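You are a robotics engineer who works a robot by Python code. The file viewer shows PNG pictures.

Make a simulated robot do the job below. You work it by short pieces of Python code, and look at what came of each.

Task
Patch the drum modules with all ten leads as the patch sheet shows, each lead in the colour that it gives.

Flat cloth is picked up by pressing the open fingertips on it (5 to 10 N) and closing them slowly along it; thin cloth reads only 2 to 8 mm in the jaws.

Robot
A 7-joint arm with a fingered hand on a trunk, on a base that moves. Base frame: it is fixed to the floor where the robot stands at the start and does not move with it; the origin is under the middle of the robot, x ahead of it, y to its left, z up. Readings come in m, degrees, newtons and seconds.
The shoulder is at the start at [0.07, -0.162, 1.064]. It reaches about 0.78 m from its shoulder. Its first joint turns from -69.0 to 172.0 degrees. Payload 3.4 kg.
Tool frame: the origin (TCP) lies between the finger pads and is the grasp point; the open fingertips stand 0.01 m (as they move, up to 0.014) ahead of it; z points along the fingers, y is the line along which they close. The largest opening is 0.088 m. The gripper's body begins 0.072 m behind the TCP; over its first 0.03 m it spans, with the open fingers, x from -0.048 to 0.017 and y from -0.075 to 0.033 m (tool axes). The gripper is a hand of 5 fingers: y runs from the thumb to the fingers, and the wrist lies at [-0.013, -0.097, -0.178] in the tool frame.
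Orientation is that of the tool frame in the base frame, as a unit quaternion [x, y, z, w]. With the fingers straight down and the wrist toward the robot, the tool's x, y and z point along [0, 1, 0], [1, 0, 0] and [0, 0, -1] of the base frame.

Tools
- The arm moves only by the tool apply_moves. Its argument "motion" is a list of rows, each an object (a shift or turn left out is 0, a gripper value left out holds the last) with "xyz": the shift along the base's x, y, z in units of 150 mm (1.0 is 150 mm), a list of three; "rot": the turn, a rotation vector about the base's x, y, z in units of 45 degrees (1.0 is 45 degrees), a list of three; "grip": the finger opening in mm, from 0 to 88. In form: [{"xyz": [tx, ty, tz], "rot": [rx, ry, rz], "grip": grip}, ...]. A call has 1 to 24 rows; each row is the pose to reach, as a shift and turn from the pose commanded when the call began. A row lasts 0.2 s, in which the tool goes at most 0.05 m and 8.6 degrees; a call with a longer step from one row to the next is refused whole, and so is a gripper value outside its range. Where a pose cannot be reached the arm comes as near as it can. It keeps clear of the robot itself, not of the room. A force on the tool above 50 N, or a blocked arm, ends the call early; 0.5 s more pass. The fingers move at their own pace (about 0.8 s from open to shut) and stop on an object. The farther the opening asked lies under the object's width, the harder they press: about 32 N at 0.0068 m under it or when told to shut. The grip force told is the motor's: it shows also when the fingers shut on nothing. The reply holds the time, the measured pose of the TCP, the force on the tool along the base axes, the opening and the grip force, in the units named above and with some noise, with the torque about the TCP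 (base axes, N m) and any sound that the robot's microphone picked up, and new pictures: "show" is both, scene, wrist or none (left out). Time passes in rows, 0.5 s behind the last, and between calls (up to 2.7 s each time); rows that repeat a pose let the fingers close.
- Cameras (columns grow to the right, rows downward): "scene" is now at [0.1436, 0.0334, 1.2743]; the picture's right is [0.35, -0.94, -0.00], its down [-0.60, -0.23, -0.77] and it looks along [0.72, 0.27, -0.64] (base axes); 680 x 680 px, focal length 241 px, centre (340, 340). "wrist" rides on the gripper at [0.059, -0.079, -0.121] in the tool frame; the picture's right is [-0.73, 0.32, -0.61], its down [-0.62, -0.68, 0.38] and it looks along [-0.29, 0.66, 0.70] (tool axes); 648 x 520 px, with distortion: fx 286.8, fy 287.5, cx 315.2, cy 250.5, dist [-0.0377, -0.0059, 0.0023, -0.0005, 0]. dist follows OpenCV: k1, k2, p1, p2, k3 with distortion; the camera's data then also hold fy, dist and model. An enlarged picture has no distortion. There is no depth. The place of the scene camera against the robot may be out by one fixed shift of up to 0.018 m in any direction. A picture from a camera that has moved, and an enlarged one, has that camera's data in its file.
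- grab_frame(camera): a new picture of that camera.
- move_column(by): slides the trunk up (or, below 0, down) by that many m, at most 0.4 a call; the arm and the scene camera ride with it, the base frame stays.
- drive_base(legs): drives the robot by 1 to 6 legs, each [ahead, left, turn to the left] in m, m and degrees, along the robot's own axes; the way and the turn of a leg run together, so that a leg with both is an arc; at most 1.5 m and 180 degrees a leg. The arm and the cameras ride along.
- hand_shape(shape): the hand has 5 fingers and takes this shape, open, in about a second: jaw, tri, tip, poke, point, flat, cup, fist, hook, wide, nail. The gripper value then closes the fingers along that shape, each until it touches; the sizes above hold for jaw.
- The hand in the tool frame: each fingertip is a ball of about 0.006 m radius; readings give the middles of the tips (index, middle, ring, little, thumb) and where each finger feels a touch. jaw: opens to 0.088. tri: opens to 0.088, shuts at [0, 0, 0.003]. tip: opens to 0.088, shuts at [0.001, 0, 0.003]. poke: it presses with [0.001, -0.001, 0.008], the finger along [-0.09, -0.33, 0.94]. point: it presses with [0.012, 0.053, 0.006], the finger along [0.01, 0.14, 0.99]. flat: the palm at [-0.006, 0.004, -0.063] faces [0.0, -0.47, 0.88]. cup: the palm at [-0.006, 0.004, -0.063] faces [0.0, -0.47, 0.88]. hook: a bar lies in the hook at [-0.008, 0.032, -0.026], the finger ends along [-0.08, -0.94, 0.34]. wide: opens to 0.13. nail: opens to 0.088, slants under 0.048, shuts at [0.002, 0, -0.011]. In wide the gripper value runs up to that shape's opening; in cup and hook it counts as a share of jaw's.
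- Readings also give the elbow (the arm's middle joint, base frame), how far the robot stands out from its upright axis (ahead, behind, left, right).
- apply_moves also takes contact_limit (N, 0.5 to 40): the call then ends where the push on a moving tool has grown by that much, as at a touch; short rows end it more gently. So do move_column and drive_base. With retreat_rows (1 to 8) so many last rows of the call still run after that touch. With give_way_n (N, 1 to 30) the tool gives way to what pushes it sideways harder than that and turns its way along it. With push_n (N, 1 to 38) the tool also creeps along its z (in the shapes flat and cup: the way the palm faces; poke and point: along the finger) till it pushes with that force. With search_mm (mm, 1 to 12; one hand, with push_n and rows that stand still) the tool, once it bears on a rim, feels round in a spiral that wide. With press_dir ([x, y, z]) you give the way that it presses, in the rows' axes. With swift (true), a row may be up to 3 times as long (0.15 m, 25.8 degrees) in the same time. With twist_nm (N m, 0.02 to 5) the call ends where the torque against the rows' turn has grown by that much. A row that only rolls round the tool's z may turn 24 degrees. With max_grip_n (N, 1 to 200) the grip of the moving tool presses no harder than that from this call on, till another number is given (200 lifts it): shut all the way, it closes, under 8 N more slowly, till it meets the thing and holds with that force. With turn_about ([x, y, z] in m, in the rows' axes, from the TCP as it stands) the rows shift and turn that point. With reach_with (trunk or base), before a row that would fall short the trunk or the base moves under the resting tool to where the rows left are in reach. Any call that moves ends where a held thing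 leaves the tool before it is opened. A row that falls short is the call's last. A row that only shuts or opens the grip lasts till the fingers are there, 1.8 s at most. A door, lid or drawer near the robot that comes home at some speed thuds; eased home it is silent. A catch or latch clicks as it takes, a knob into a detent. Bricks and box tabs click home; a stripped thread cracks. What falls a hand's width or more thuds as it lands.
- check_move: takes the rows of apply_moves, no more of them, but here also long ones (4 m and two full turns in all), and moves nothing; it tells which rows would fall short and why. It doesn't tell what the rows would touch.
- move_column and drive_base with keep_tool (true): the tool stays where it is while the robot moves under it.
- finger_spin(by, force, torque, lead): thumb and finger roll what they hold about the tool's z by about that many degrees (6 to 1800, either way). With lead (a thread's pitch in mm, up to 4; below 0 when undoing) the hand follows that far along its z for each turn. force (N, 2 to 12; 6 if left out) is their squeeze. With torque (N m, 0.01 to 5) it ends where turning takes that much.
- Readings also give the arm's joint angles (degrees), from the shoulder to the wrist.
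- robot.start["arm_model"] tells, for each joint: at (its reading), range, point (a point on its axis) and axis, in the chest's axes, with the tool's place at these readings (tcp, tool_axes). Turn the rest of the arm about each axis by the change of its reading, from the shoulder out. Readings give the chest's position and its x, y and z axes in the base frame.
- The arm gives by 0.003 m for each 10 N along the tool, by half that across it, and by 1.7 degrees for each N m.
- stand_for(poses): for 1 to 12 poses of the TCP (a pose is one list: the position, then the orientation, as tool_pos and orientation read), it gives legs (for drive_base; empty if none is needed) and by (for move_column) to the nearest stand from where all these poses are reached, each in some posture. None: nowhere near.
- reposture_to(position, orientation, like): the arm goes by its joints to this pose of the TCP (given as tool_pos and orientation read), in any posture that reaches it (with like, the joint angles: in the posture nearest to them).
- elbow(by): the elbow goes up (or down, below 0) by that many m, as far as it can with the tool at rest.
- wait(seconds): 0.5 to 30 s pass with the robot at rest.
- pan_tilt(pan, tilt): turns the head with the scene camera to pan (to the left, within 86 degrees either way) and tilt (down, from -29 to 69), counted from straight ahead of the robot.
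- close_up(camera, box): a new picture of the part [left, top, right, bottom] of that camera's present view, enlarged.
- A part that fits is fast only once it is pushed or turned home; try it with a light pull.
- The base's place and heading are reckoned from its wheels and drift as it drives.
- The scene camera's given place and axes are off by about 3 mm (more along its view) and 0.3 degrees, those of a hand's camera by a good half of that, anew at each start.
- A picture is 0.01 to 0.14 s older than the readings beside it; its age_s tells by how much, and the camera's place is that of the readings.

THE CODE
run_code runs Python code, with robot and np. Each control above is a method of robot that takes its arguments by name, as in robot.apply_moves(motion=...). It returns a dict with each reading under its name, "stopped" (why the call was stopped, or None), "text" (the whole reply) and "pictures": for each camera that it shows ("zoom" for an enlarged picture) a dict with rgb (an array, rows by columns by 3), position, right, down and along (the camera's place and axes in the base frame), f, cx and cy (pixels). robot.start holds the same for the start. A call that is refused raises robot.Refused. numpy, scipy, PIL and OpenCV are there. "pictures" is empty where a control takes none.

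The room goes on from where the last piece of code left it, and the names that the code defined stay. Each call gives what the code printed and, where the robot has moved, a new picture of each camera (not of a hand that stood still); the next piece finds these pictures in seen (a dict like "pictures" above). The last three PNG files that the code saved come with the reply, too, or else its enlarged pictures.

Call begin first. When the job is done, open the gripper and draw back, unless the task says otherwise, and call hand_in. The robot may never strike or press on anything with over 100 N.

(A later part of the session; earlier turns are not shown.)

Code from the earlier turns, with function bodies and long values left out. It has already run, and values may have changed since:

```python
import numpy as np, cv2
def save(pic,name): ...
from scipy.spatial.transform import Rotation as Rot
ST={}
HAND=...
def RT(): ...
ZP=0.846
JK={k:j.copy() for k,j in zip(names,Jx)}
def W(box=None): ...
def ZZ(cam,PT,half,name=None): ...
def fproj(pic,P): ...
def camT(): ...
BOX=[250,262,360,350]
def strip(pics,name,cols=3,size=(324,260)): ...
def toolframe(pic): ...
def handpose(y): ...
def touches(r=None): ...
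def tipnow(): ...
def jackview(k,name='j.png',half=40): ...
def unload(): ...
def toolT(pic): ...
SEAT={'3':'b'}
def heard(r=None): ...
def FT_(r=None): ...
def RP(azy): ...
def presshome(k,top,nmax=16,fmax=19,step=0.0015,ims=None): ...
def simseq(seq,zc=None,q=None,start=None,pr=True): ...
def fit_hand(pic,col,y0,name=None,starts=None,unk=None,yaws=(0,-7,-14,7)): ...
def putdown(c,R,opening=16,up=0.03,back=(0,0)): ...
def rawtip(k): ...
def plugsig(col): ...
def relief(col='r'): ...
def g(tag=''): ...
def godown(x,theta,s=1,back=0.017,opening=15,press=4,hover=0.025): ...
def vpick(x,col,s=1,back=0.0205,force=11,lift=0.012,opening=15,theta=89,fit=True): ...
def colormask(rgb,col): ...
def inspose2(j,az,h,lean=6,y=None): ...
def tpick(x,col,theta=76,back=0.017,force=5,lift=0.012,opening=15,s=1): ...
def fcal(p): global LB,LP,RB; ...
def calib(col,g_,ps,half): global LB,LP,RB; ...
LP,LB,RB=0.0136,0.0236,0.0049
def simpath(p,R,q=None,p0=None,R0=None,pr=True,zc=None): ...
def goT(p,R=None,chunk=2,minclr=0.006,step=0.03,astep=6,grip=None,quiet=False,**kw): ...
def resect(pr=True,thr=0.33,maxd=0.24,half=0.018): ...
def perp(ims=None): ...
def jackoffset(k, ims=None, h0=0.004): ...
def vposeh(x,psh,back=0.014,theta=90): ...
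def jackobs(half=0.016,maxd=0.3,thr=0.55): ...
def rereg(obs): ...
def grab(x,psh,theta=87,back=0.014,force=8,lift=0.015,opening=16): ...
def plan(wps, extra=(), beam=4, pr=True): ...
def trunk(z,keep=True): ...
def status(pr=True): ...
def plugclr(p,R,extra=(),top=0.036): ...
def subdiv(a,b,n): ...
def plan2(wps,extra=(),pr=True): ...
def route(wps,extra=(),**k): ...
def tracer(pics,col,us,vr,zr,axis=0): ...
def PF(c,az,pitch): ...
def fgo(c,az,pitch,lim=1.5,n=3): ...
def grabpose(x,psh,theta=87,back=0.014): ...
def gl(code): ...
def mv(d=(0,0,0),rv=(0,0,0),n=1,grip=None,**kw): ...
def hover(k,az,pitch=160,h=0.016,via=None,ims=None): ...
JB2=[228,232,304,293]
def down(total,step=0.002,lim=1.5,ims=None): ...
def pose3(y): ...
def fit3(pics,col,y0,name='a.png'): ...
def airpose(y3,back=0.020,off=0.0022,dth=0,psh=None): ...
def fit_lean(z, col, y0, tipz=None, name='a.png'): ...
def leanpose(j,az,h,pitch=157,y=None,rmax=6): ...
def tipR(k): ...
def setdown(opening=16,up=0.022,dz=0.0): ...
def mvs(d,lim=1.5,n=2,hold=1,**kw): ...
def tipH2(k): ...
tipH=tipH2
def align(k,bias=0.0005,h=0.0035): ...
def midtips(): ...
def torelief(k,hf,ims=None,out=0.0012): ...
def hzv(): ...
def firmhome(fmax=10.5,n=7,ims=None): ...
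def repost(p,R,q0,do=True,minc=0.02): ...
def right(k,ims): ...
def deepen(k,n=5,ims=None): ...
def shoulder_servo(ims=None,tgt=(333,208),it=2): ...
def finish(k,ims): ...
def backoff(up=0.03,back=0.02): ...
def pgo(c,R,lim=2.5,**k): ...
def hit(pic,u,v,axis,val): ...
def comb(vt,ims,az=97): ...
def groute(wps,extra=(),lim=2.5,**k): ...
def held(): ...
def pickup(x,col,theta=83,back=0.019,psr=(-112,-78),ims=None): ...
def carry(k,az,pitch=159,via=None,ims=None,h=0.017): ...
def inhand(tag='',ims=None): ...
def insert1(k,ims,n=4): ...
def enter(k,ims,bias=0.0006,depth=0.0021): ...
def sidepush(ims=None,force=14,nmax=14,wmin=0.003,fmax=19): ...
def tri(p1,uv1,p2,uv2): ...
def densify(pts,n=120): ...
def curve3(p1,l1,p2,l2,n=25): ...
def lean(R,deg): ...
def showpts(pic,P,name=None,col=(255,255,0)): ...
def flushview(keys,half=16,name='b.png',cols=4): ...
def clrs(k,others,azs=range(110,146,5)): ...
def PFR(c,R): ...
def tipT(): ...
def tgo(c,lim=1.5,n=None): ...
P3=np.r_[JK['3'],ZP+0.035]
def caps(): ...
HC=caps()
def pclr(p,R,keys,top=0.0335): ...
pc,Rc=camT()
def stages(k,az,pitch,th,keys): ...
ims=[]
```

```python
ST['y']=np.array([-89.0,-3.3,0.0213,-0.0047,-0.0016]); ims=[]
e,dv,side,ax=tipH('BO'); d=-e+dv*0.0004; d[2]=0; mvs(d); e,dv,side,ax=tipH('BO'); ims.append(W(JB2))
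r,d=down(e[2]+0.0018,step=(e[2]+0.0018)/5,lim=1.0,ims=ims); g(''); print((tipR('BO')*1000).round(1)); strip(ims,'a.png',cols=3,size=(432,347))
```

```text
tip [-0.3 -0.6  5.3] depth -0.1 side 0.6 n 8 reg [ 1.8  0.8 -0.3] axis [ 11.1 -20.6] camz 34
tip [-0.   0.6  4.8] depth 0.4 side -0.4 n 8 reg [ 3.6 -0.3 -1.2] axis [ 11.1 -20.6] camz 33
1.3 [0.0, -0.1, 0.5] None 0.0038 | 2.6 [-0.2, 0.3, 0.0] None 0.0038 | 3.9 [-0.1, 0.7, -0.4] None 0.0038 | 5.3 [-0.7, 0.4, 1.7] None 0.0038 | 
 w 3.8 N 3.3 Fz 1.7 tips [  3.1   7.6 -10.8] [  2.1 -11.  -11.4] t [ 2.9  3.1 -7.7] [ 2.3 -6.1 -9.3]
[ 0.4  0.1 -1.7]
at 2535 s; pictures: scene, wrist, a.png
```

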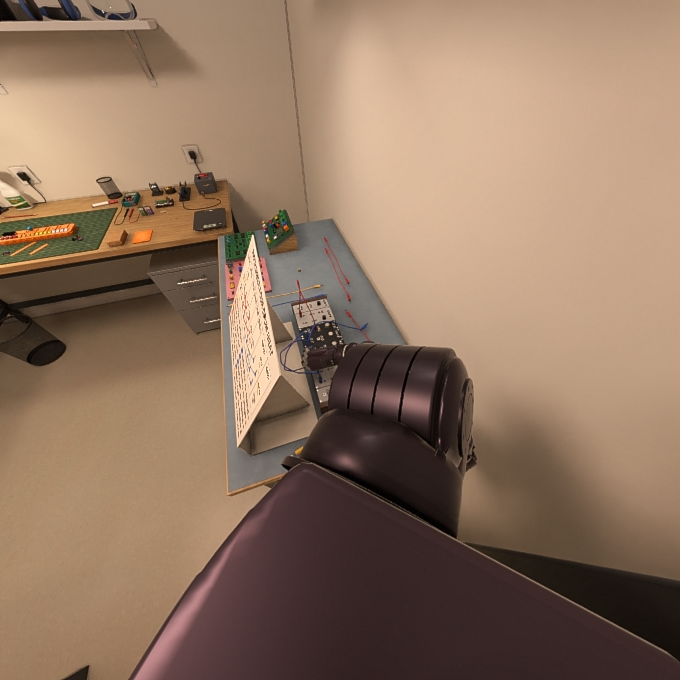

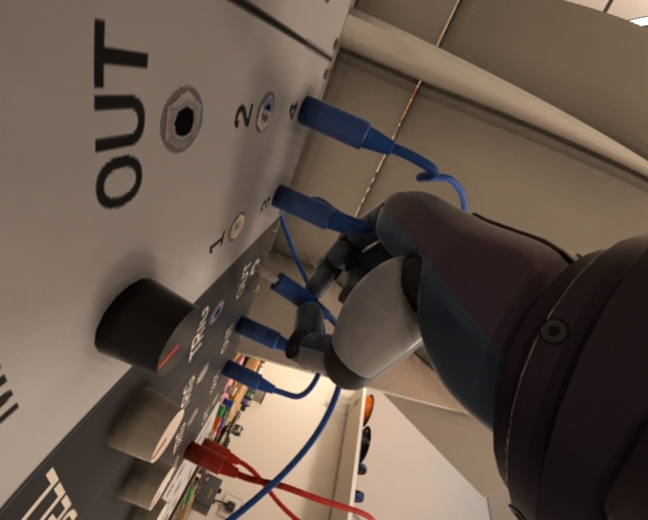

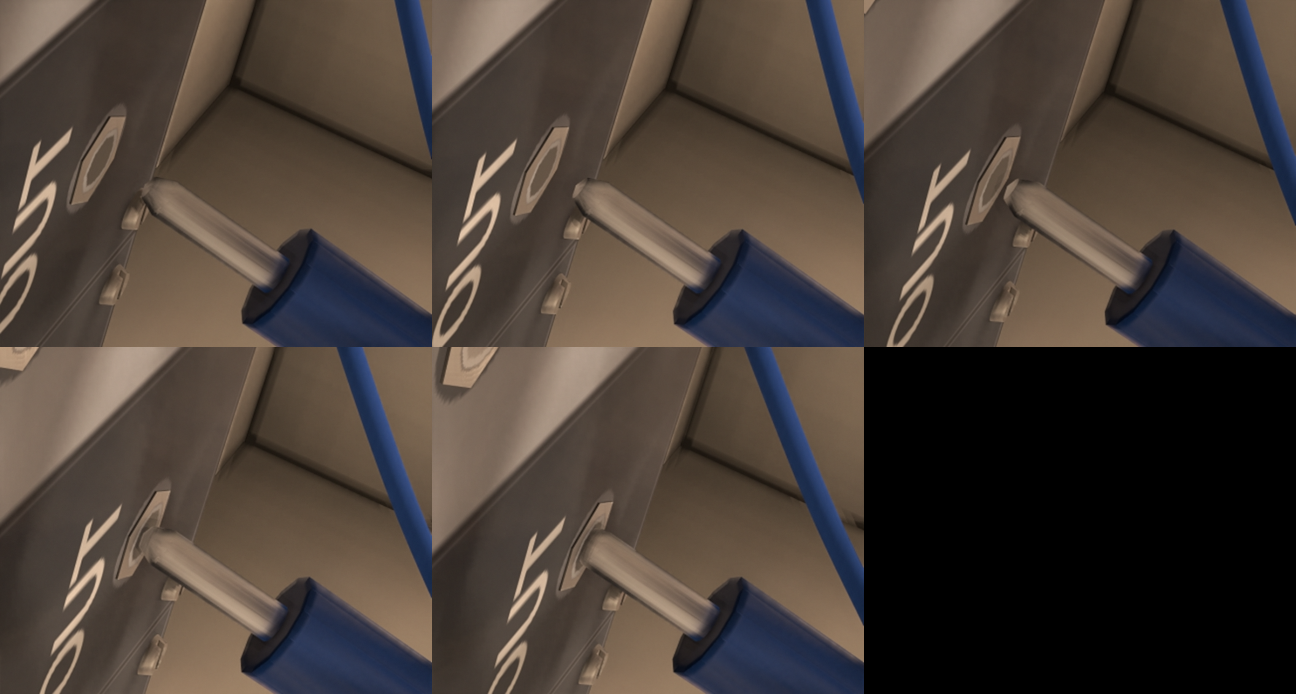

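```python
ims=[]; tp,aw=tipnow(); dxy=np.r_[aw[:2]*(ST['y'][2]+LP),0]*1.04; print('draw',(dxy*1000).round(1))
for i in range(6):
    r=mv(dxy/6+[0,0,0.0],n=2); print(FT_().round(1),r['grip_width'],end=' | '); ims.append(W(JB2))
    if r['grip_width']<0.002 or abs(r['force'][2])>4: break
ST['y'][0]=-np.degrees(np.arccos(-RT().apply([0,0,1])[2]))-1; ST['y'][1]=-1
inhand('',ims); tp,aw=tipnow(); print((tipR('BO')*1000).round(1),np.degrees(aw[:2]).round(1)); g(''); ims.append(W([290,150,420,254])); strip(ims,'a.png',cols=4)
```

```text
draw [  7.1 -13.    0. ]
[-1.5  1.4  1.2] 0.0038 | [-0.2  0.2  2.4] 0.0037 | [-2.1  0.3  1.7] 0.0029 | [-1.3  1.3  1.9] 0.0029 | [-2.4  1.4  0.2] 0.0033 | [-2.4  1.2  1.4] 0.0033 |  hand [-62.9   3.6  22.2  -4.7  -1.5] q 194 grip 0.0033 6.0
[ 0.   0.2 -3.6] [-3.1  1.3]
 w 3.3 N 6.0 Fz 1.4 tips [  3.1   7.6 -10.8] [  1.7  -9.9 -12. ] t [ 3.2  2.6 -5.4] [ 1.  -5.5 -8.2]
at 2539 s; pictures: scene, wrist, a.png
```

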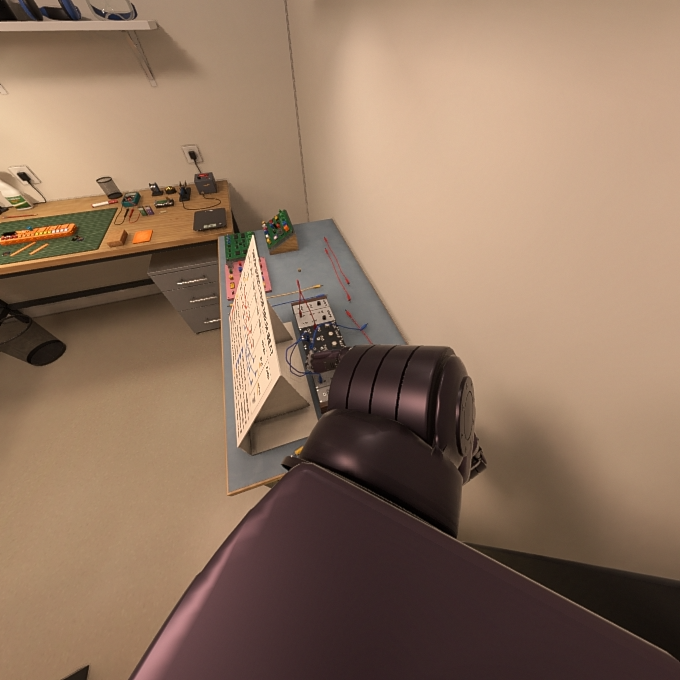

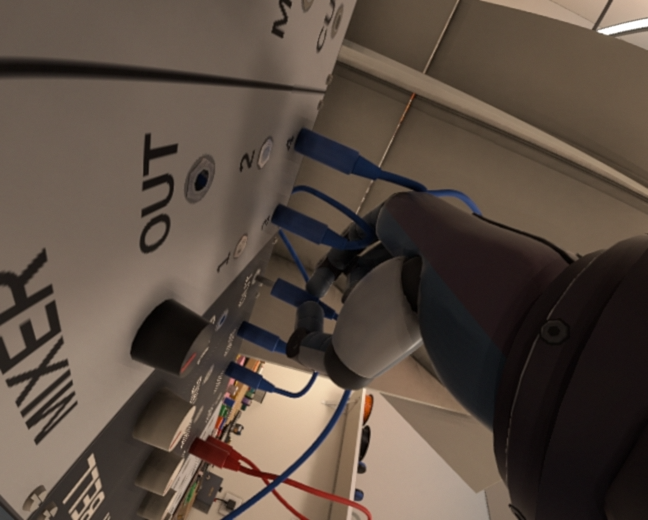

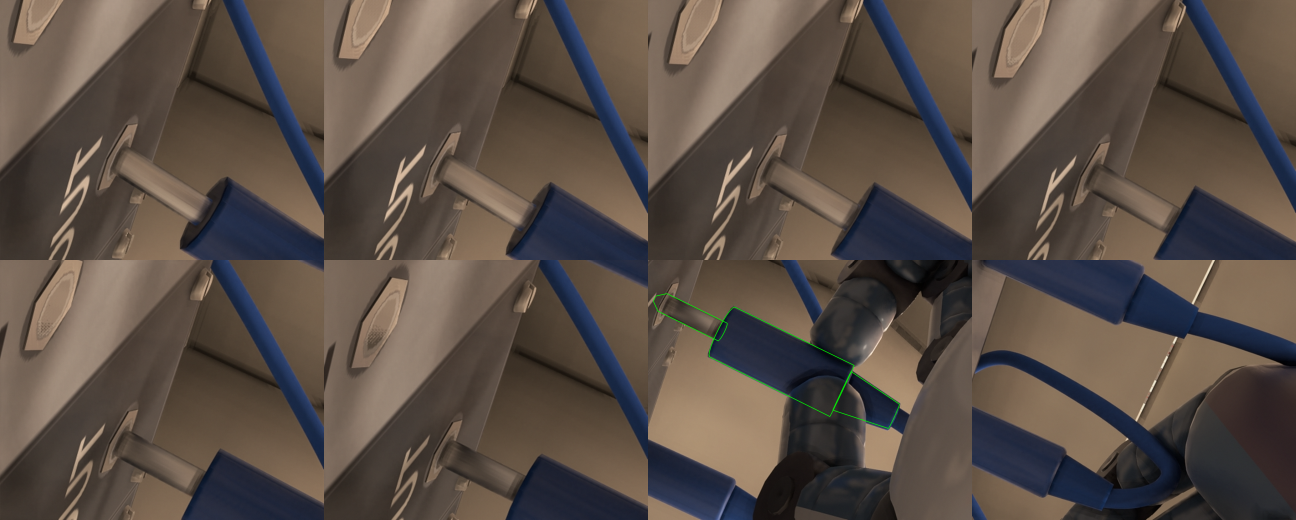

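```python
ims=[]; r=mvs([-0.001,0.0008,0],lim=0); print(FT_())
hf=deepen('BO',3,ims); torelief('BO',hf,ims); ims.append(W()); strip(ims,'a.png',cols=3,size=(432,347)); print(FT_())
```

```text
[-1.4915 -0.8576  0.2   ]
[-1.7  0.8  3.3] 0.0033 [] | [-1.6  0.9  2.8] 0.0035 [] | [-1.7  0.3  3. ] 0.0035 [] | hf 7.2
tip [-3.1  2.  -0.7] depth 3.6 side 0.5 n 8 reg [1.9 0.6 0.9] axis [-3.5  1.3] camz 29
shift [ 1.9  2.7 -0.9]
 hand [-65.1   1.6  25.5  -1.6   0.8] q 164 grip 0.0123 0.1
outward offset mm 0.9 back 25.7
[-0.4079 -0.0602  0.4   ]
at 2544 s; pictures: scene, wrist, a.png
```

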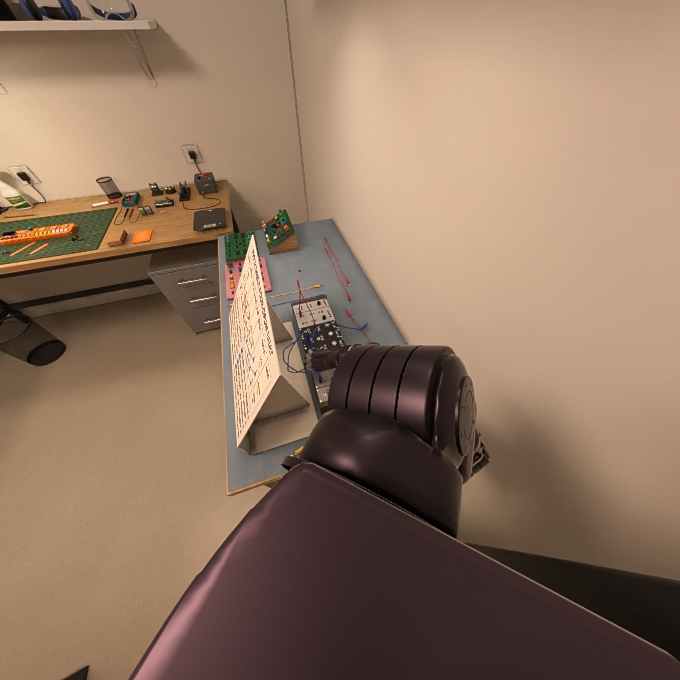

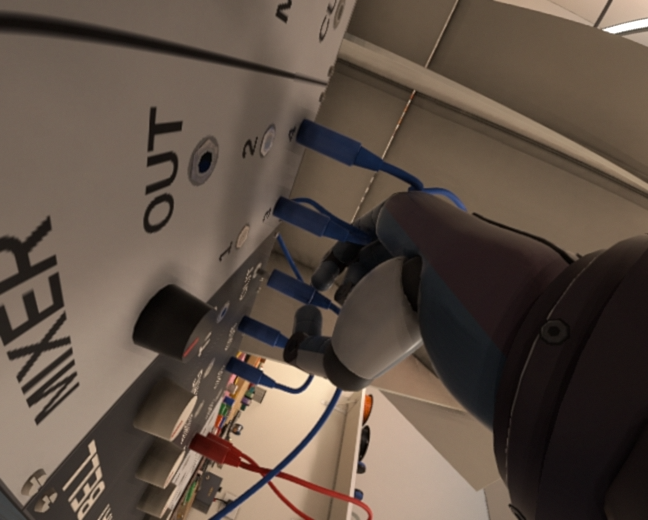

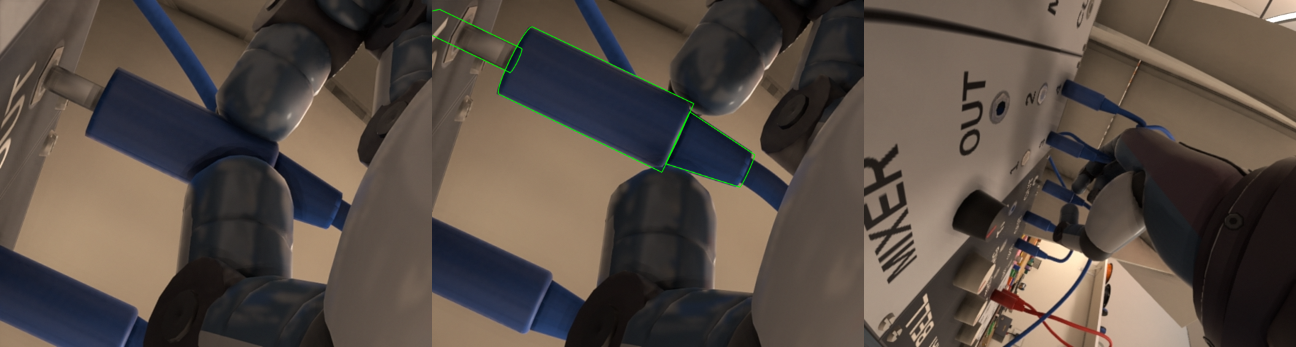

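```python
def repitch(dp):
    pc,Rc=camT(); c=midtips(); sd=np.cross([0,0,1],hzv()); Q=Rot.from_rotvec(sd*dp,degrees=True)
    p2=c+Q.apply(pc-c); assert simseq([(p2,Q*Rc)],pr=False)
    r=mv(p2-pc,sd*dp,n=3,contact_limit=2); d=c-midtips()
    if np.linalg.norm(d)>0.0006: mvs(d,lim=0)
    ST['y'][0]+=dp; print('pitch',180-np.degrees(np.arcsin(-RT().apply([0,0,1])[2])))
ims=[]; repitch(6); inhand('',ims); shoulder_servo(ims); print(FT_()); strip(ims+[W()],'a.png',cols=3,size=(432,347))
```

```text
pitch 149.23738219893394
 hand [-62.1   0.2  27.1  -1.9   1. ] q 160 grip 0.0117 0.0
shoulder [352. 200.] move mm [-2.3  1.5]
 hand [-57.3   3.4  28.8  -3.6   0.8] q 158 grip 0.0117 0.0
shoulder [334. 206.] move mm [-0.4  0. ]
[-0.2482 -0.4779  0.1   ]
at 2547 s; pictures: scene, wrist, a.png
```

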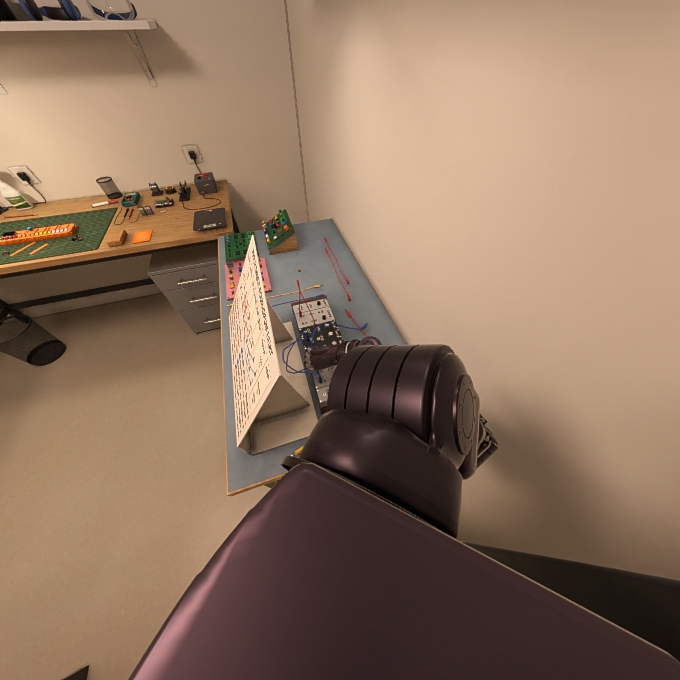

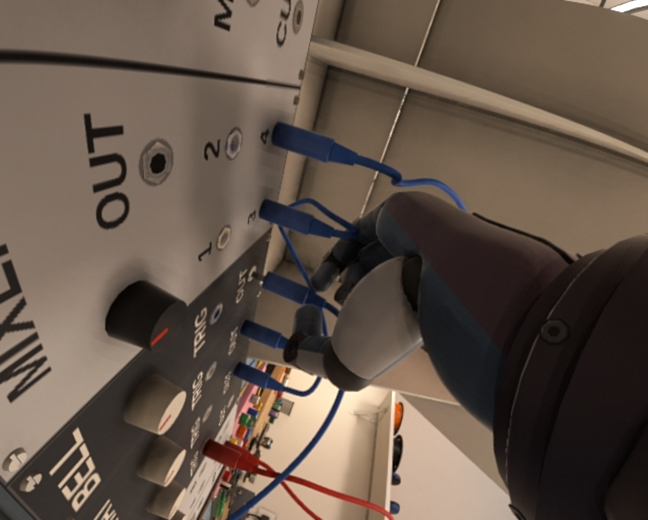

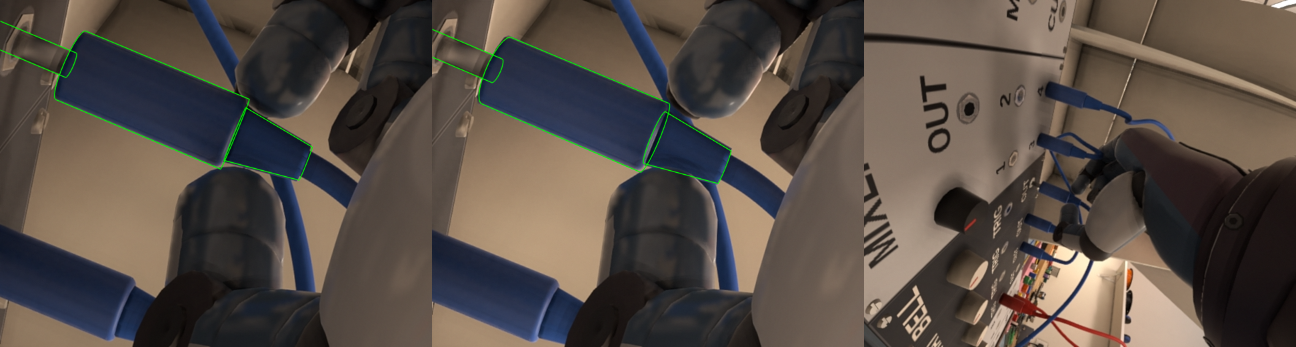

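```python
def finish(k,ims):
    r=mv(grip=0,n=6,max_grip_n=5); g('shut'); ims.append(W(BOX))
    ok=sidepush(force=6.5,wmin=0.0005,fmax=14); print('snap',ok)
    if ok:
        f0=ST['r']['force'][2]; w0=ST['r']['grip_width']
        for i in range(4):
            r=mv([0,0,-0.0012],n=2); print(FT_().round(1),r['grip_width'],heard(),end=' | ')
            if r['force'][2]>10 or r['grip_width']<0.0005 or r['grip_width']>w0+0.0006 or r['force'][2]<f0-2.5: break
            f0=max(f0,r['force'][2])
        SEAT[k]=ST['col']
    ims.append(W([215,235,345,339])); unload(); return ok
ims=[]; ok=finish('BO',ims); ims.append(W()); strip(ims,'a.png',cols=3,size=(432,347)); print(SEAT)
```

```text
shut w 3.2 N 4.6 Fz 0.2 tips [  2.6   6.9 -10.3] [  0.9  -9.6 -11.9] t [ 4.4  3.3 -4.6] [ 4.7 -6.9 -6.2]
firm w 2.6 N 6.2 Fz 1.1 tips [  2.6   6.9 -10.3] [  1.3  -9.1 -13. ] t [ 4.   3.1 -4.6] [ 4.2 -5.8 -6.3]
0 [-1.1 -0.6  3.2] 0.0026 6.7 [] | 1 [-0.1 -0.1  3.2] 0.0026 7.0 [] | 2 [ 0.5 -0.1  6.1] 0.0027 6.0 [] | 3 [-1.6 -1.9  8.5] 0.0028 6.0 [] | 4 [-0.8 -1.2  8.6] 0.0035 6.5 [] | 5 [-1.8 -1.5  8.6] 0.0039 6.7 [] | 6 [-1.5 -2.5  7.2] 0.0039 6.3 [] | 7 [-0.8 -1.7  7.1] 0.0039 7.0 [] | 8 [-1.3 -2.3  5.6] 0.004 6.3 [] | 9 [-1.7 -1.4  5.6] 0.004 6.4 [] | 10 [-1.1 -1.8  5.6] 0.004 6.6 [] | 11 [-1.2 -1.9  6. ] 0.004 7.5 [] | 12 [-0.9 -0.2  7.1] 0.004 6.4 [] | 13 [-1.7 -1.2  6. ] 0.004 6.5 [] | 
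snap False
unloaded [-2.2, -2.4, -0.6]
{'3': 'b', 'SO': 'b', 'KT': 'r', 'C': 'r', 'HO': 'b', '4': 'b'}
at 2561 s; pictures: scene, wrist, a.png
```

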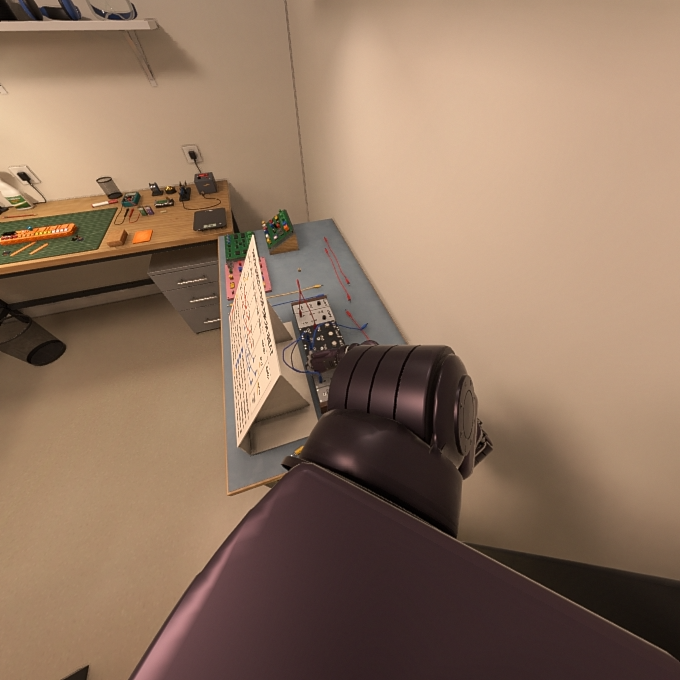

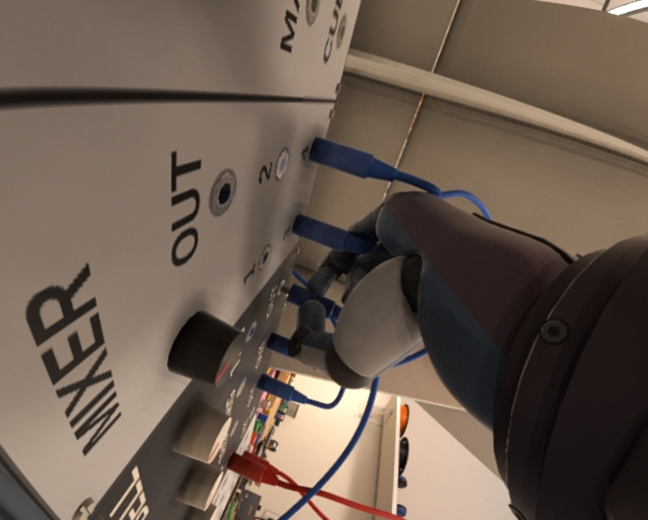

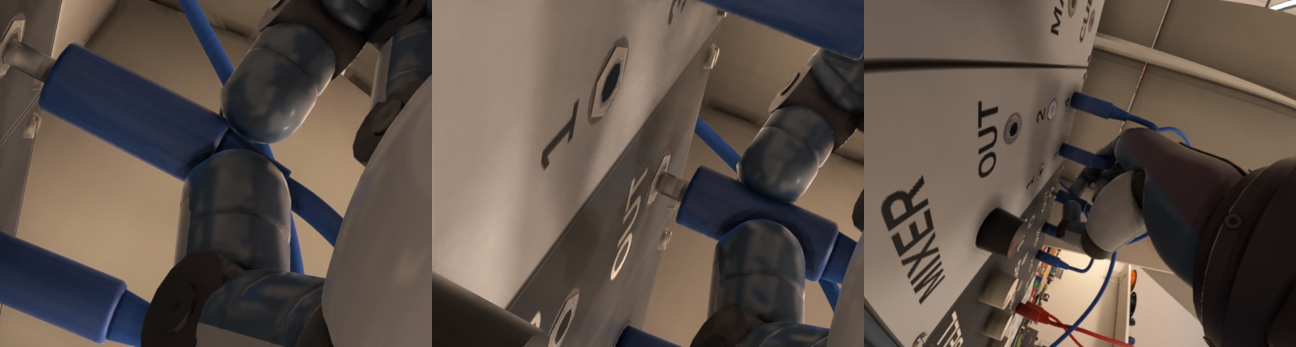

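```python
ims=[]; r=mv(grip=11,n=3,max_grip_n=5); print(FT_())
r=mv([0,0,0.014],n=4,contact_limit=2.5); print(r['stopped'],FT_()); repitch(-5)
ST['y']=np.array([-64,0,0.028,-0.003,0.0008]); inhand('',ims); shoulder_servo(ims); print(FT_()); strip(ims+[W()],'a.png',cols=3,size=(432,347))
```

```text
[-0.3686  0.3379  1.3   ]
None [-1.1647  0.4165 -0.3   ]
pitch 153.9421557802375
 hand [-61.8   3.6  28.9  -1.9   0.5] q 141 grip 0.0122 0.1
shoulder [333. 194.] move mm [-2.  -0.5]
 hand [-53.5   8.7  30.1  -3.6   0.2] q 151 grip 0.0122 0.1
shoulder [324. 204.] move mm [-0.  -0.9]
 hand [-50.8  10.1  28.9  -2.6  -0.2] q 156 grip 0.0122 0.0
[-0.3477 -0.4681 -0.2   ]
at 2567 s; pictures: scene, wrist, a.png
```

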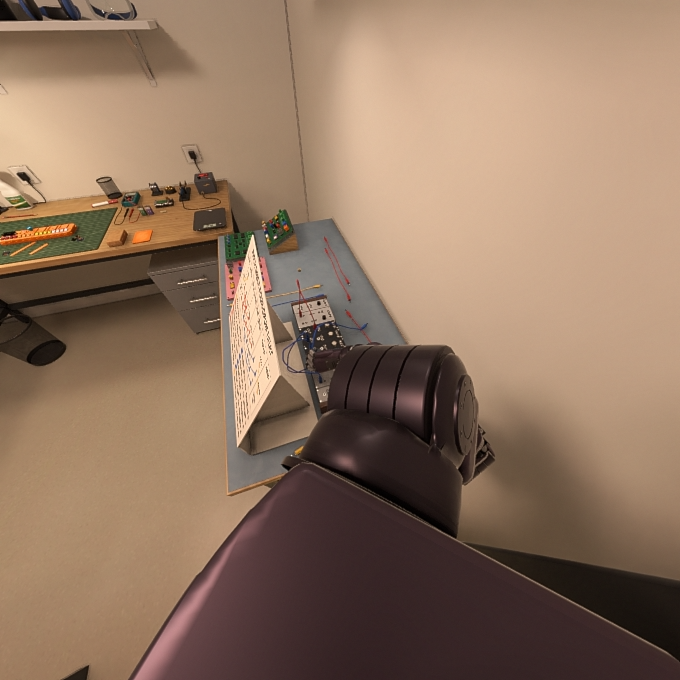

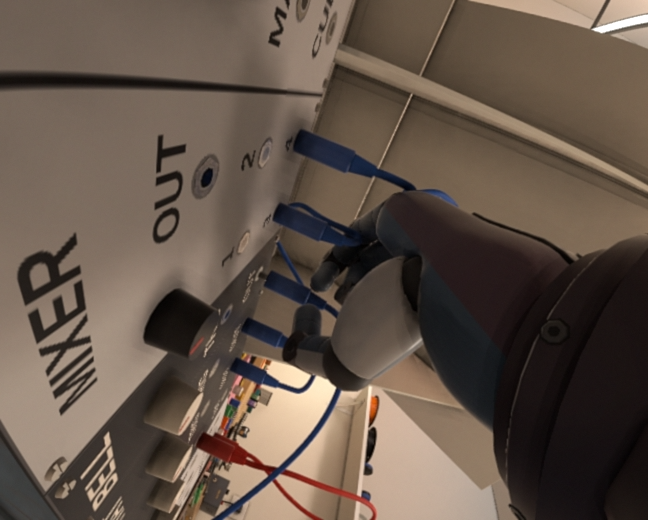

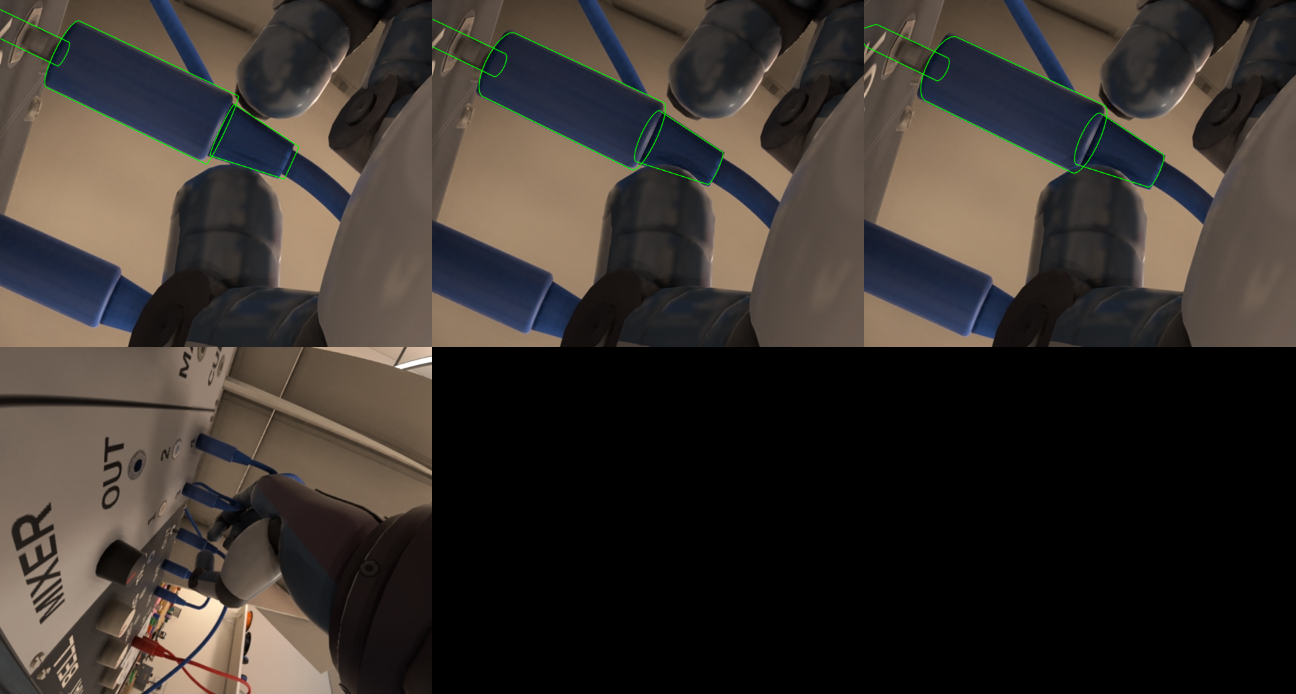

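```python
def pinchrel(k):
    q,n=resect(False); pc,Rc=toolT(q); T_=np.array(ST['r']['fingertips']); M_=pc+Rc.apply((T_[0]+T_[4])/2)
    d=np.r_[JK[k],ZP]-M_; sd=np.cross([0,0,1],hzv()); print('n',n,'jack ahead',round(d@hzv()*1000,1),'side',round(d@sd*1000,1),'pinch height',round(-d[2]*1000,1)); return d
for i in range(2): d=pinchrel('BO')
```

```text
n 8 jack ahead 7.1 side 3.6 pinch height 33.8
n 8 jack ahead 7.1 side 3.6 pinch height 33.8
at 2567 s; pictures: 5010_zoom.png, 5011_zoom.png, 5012_zoom.png
```

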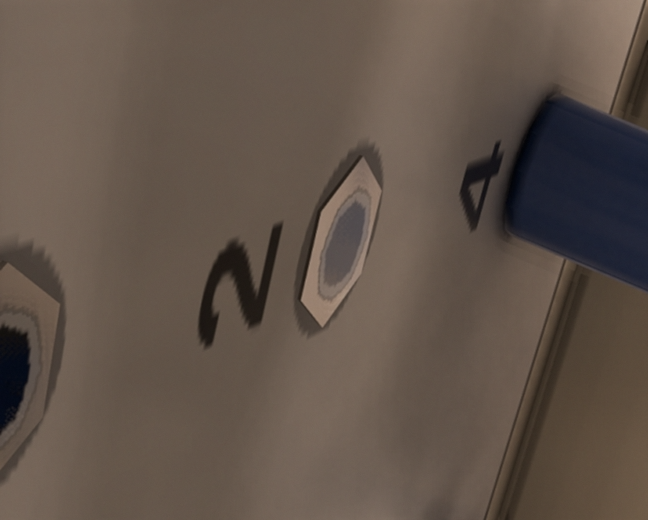

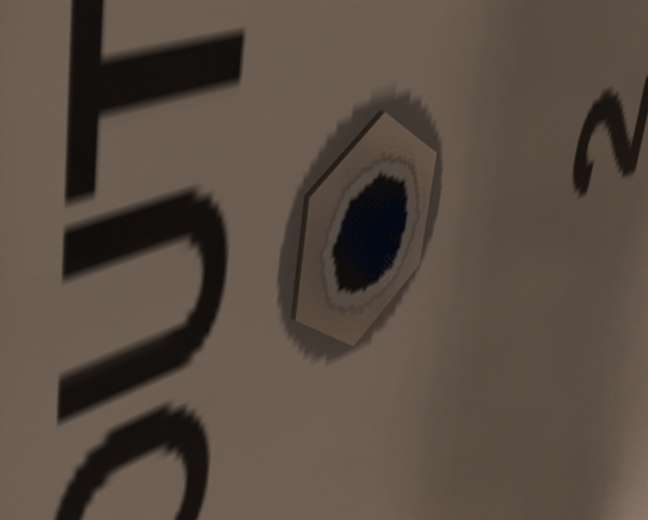

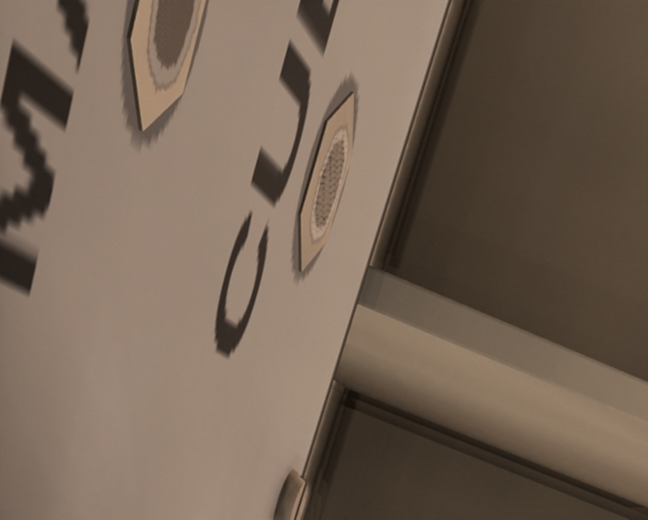

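```python
def centre(k,ahead=0.0032,hgt=None,it=2):
    for i in range(it):
        d=pinchrel(k); m=d-hzv()*ahead; m[2]=0 if hgt is None else hgt+d[2]
        if np.linalg.norm(m)<0.0006: break
        mvs(m,lim=0)
    return d
centre('BO',it=3); ST['y']=np.array([-64,0,0.028,-0.003,0.0008]); ims=[]; inhand('',ims)
z=W(BOX); pt,Rt=toolframe(z); F,a=handpose(ST['y']); print(fproj(z,(pt+Rt.apply(F-a*LB))[None])[0]); print(FT_()); strip(ims+[z],'a.png',cols=2,size=(648,520))
```

```text
n 8 jack ahead 7.1 side 3.6 pinch height 33.8
n 8 jack ahead 4.2 side 0.0 pinch height 33.9
n 8 jack ahead 3.7 side 0.4 pinch height 34.8
 hand [-64.    1.9  28.8  -3.9  -0.2] q 155 grip 0.0122 0.1
[325.7089 211.7255]
[ 0.4988 -1.0541 -0.3   ]
at 2569 s; pictures: scene, wrist, a.png
```

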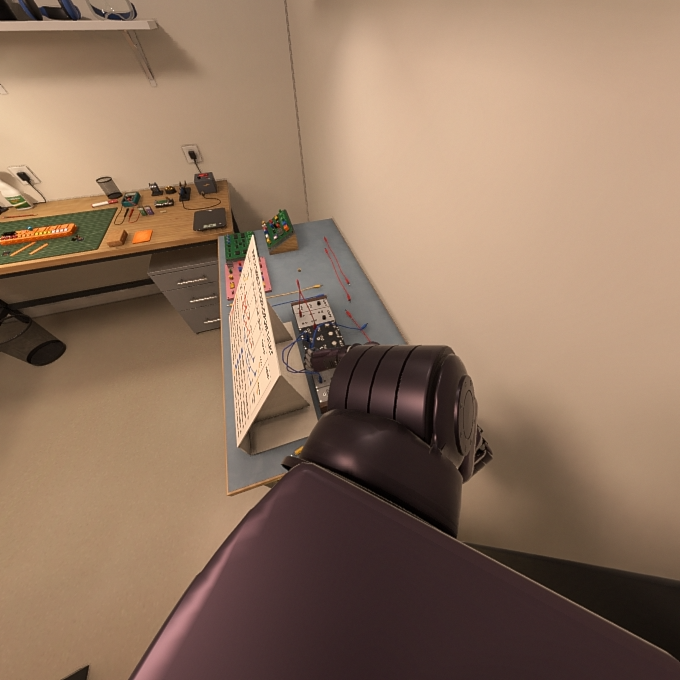

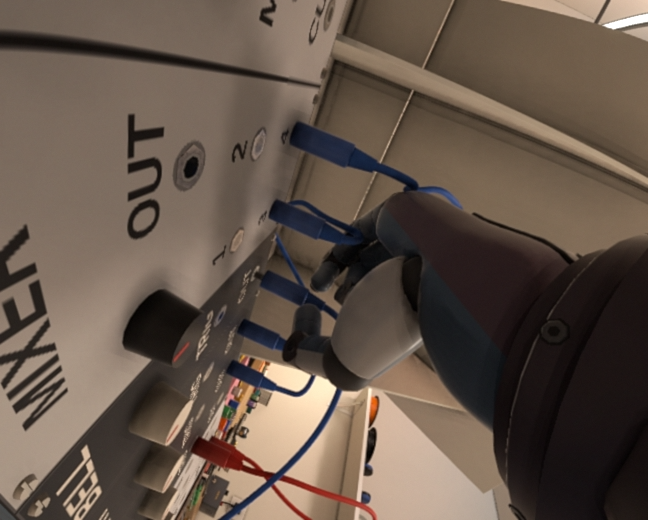

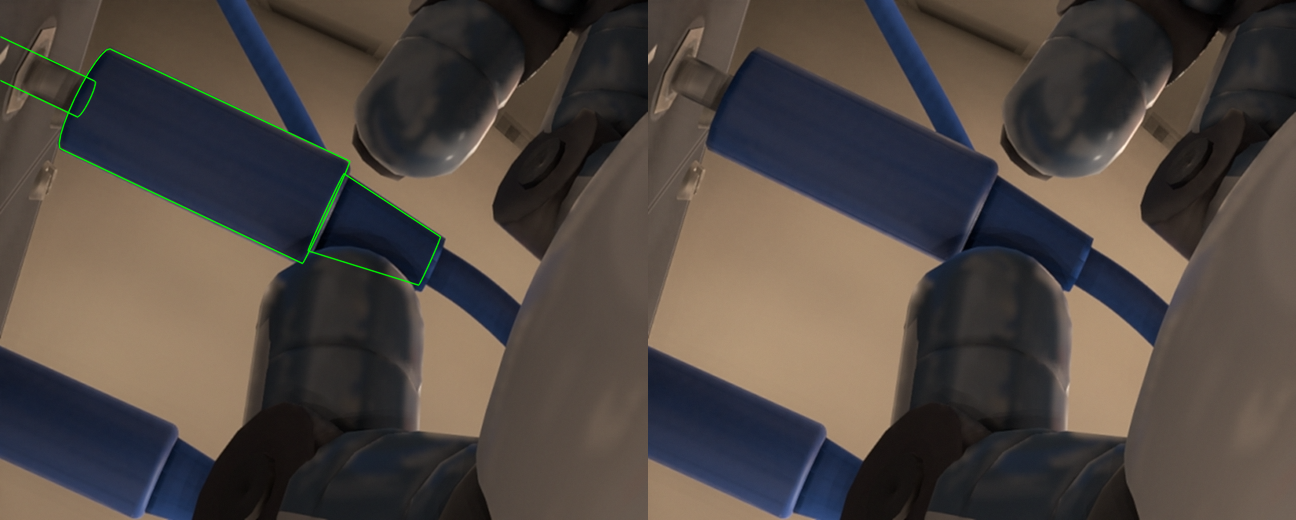

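```python
def sidepush(ims=None,force=14,nmax=11,wmin=0.003,fmax=19):
    r=mv(grip=0,n=6,max_grip_n=force); g('firm'); w0=r['grip_width']; fm=0
    if r['grip_width']<wmin or r['grasp_force']<2: return False
    for i in range(nmax):
        r=mv([0,0,-0.0015],n=2); print(i,FT_().round(1),r['grip_width'],r['grasp_force'],heard(),end=' | ')
        if heard(): print(); return True
        if r['force'][2]>fmax or r['grip_width']<wmin or np.hypot(*FT_()[:2])>6 or r['grip_width']>max(w0+0.0011,0.0037): break
    print(); return False
def finish(k,ims,force=7.5):
    r=mv(grip=0,n=6,max_grip_n=5); g('shut'); ims.append(W(BOX))
    ok=sidepush(force=force,wmin=0.0005,fmax=14); print('snap',ok)
    if ok:
        f0=ST['r']['force'][2]; w0=ST['r']['grip_width']
        for i in range(4):
            r=mv([0,0,-0.0012],n=2); print(FT_().round(1),r['grip_width'],heard(),end=' | ')
            if r['force'][2]>10 or r['grip_width']<0.0005 or r['grip_width']>w0+0.0006 or r['force'][2]<f0-2.5: break
            f0=max(f0,r['force'][2])
        SEAT[k]=ST['col']
    ims.append(W([215,235,345,339])); unload(); return ok
mvs(hzv()*0.0005+[0,0,-0.0005],lim=0)
ims=[]; ok=finish('BO',ims,force=8); ims.append(W()); strip(ims,'a.png',cols=3,size=(432,347)); print(SEAT)
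```

```text
shut w 4.0 N 5.0 Fz 2.1 tips [ 3.2  6.7 -9.4] [  1.6  -9.2 -11.6] t [ 5.4  3.5 -8.1] [ 4.3 -4.7 -8.9]
firm w 3.7 N 8.2 Fz 1.3 tips [ 3.2  6.7 -9.4] [  1.6  -9.2 -11.6] t [ 4.8  4.3 -7.8] [ 4.1 -4.8 -8.5]
0 [ 0.2 -0.1  3.6] 0.0037 7.8 [] | 1 [-2.3 -0.2  5.4] 0.0039 8.2 [] | 2 [-0.2  0.3  6.2] 0.004 7.8 [] | 3 [-0.4  1.2  9.9] 0.004 7.8 [] | 4 [-0.6 -0.1  6.7] 0.0039 8.5 [] | 5 [-0.7 -0.4  7.3] 0.0039 8.2 ['heard: snap'] | 
snap True
[-0.8  0.9  6.9] 0.0038 [] | [ 0.7  0.2 10.7] 0.0043 [] | unloaded [-1.6, -0.7, -0.1]
{'3': 'b', 'SO': 'b', 'KT': 'r', 'C': 'r', 'HO': 'b', '4': 'b', 'BO': 'b'}
at 2579 s; pictures: scene, wrist, a.png
```

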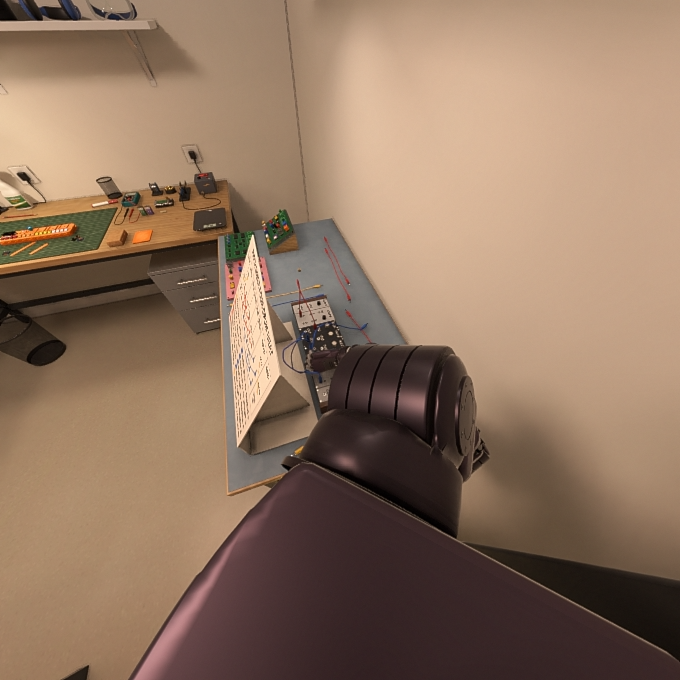

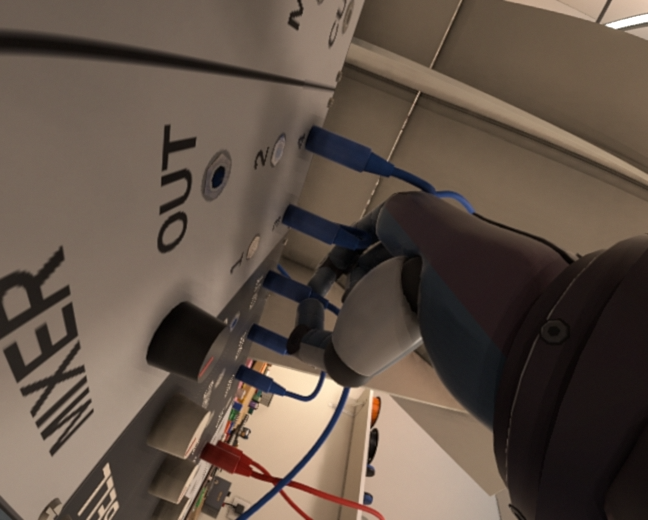

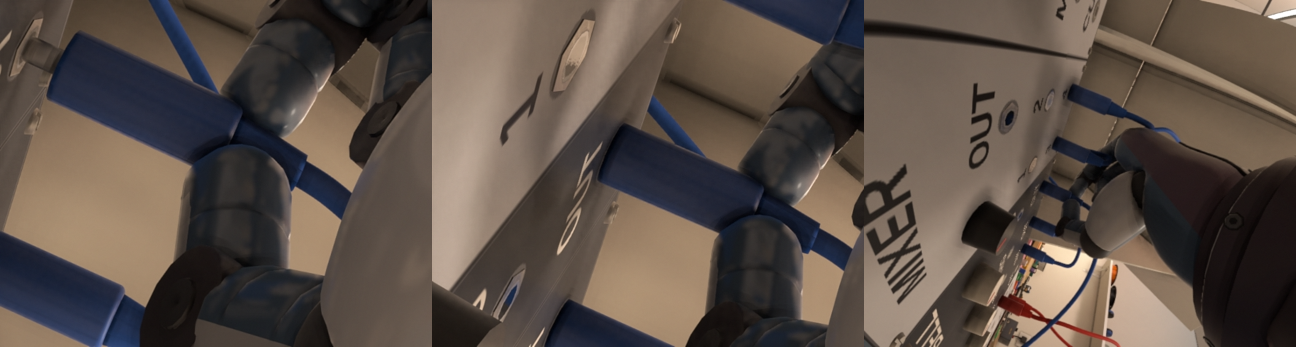

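```python
ims=[]; r=mv(grip=18,n=3,max_grip_n=5)
r=mv(-hzv()*0.006+[0,0,0.014],n=4,contact_limit=2); print(r['stopped'],FT_()); ims.append(W())
if not r['stopped']: r=mv(-hzv()*0.016+[0.004,0,0.012],n=4,contact_limit=2); print(r['stopped'],FT_()); ims.append(W())
if not r['stopped']: r=mv(-hzv()*0.015+[0.025,0,0.012],n=4,contact_limit=2); print(r['stopped'],FT_()); ims.append(W())
strip(ims,'a.png',size=(432,347)); save(ZZ('h',[0.36,0.3,0.86],65),'c.png'); status()
```

```text
None [ 1.1844 -0.2175  0.1   ]
None [0.0295 0.2985 0.    ]
None [-0.8158 -0.1204 -0.2   ]
TCP [0.32  0.237 0.91 ] zc 1.29 J [ -40.   11.   45.  109.  100.  -48. -152.] arm {} hand {}
at 2585 s; pictures: scene, wrist, a.png, c.png
```

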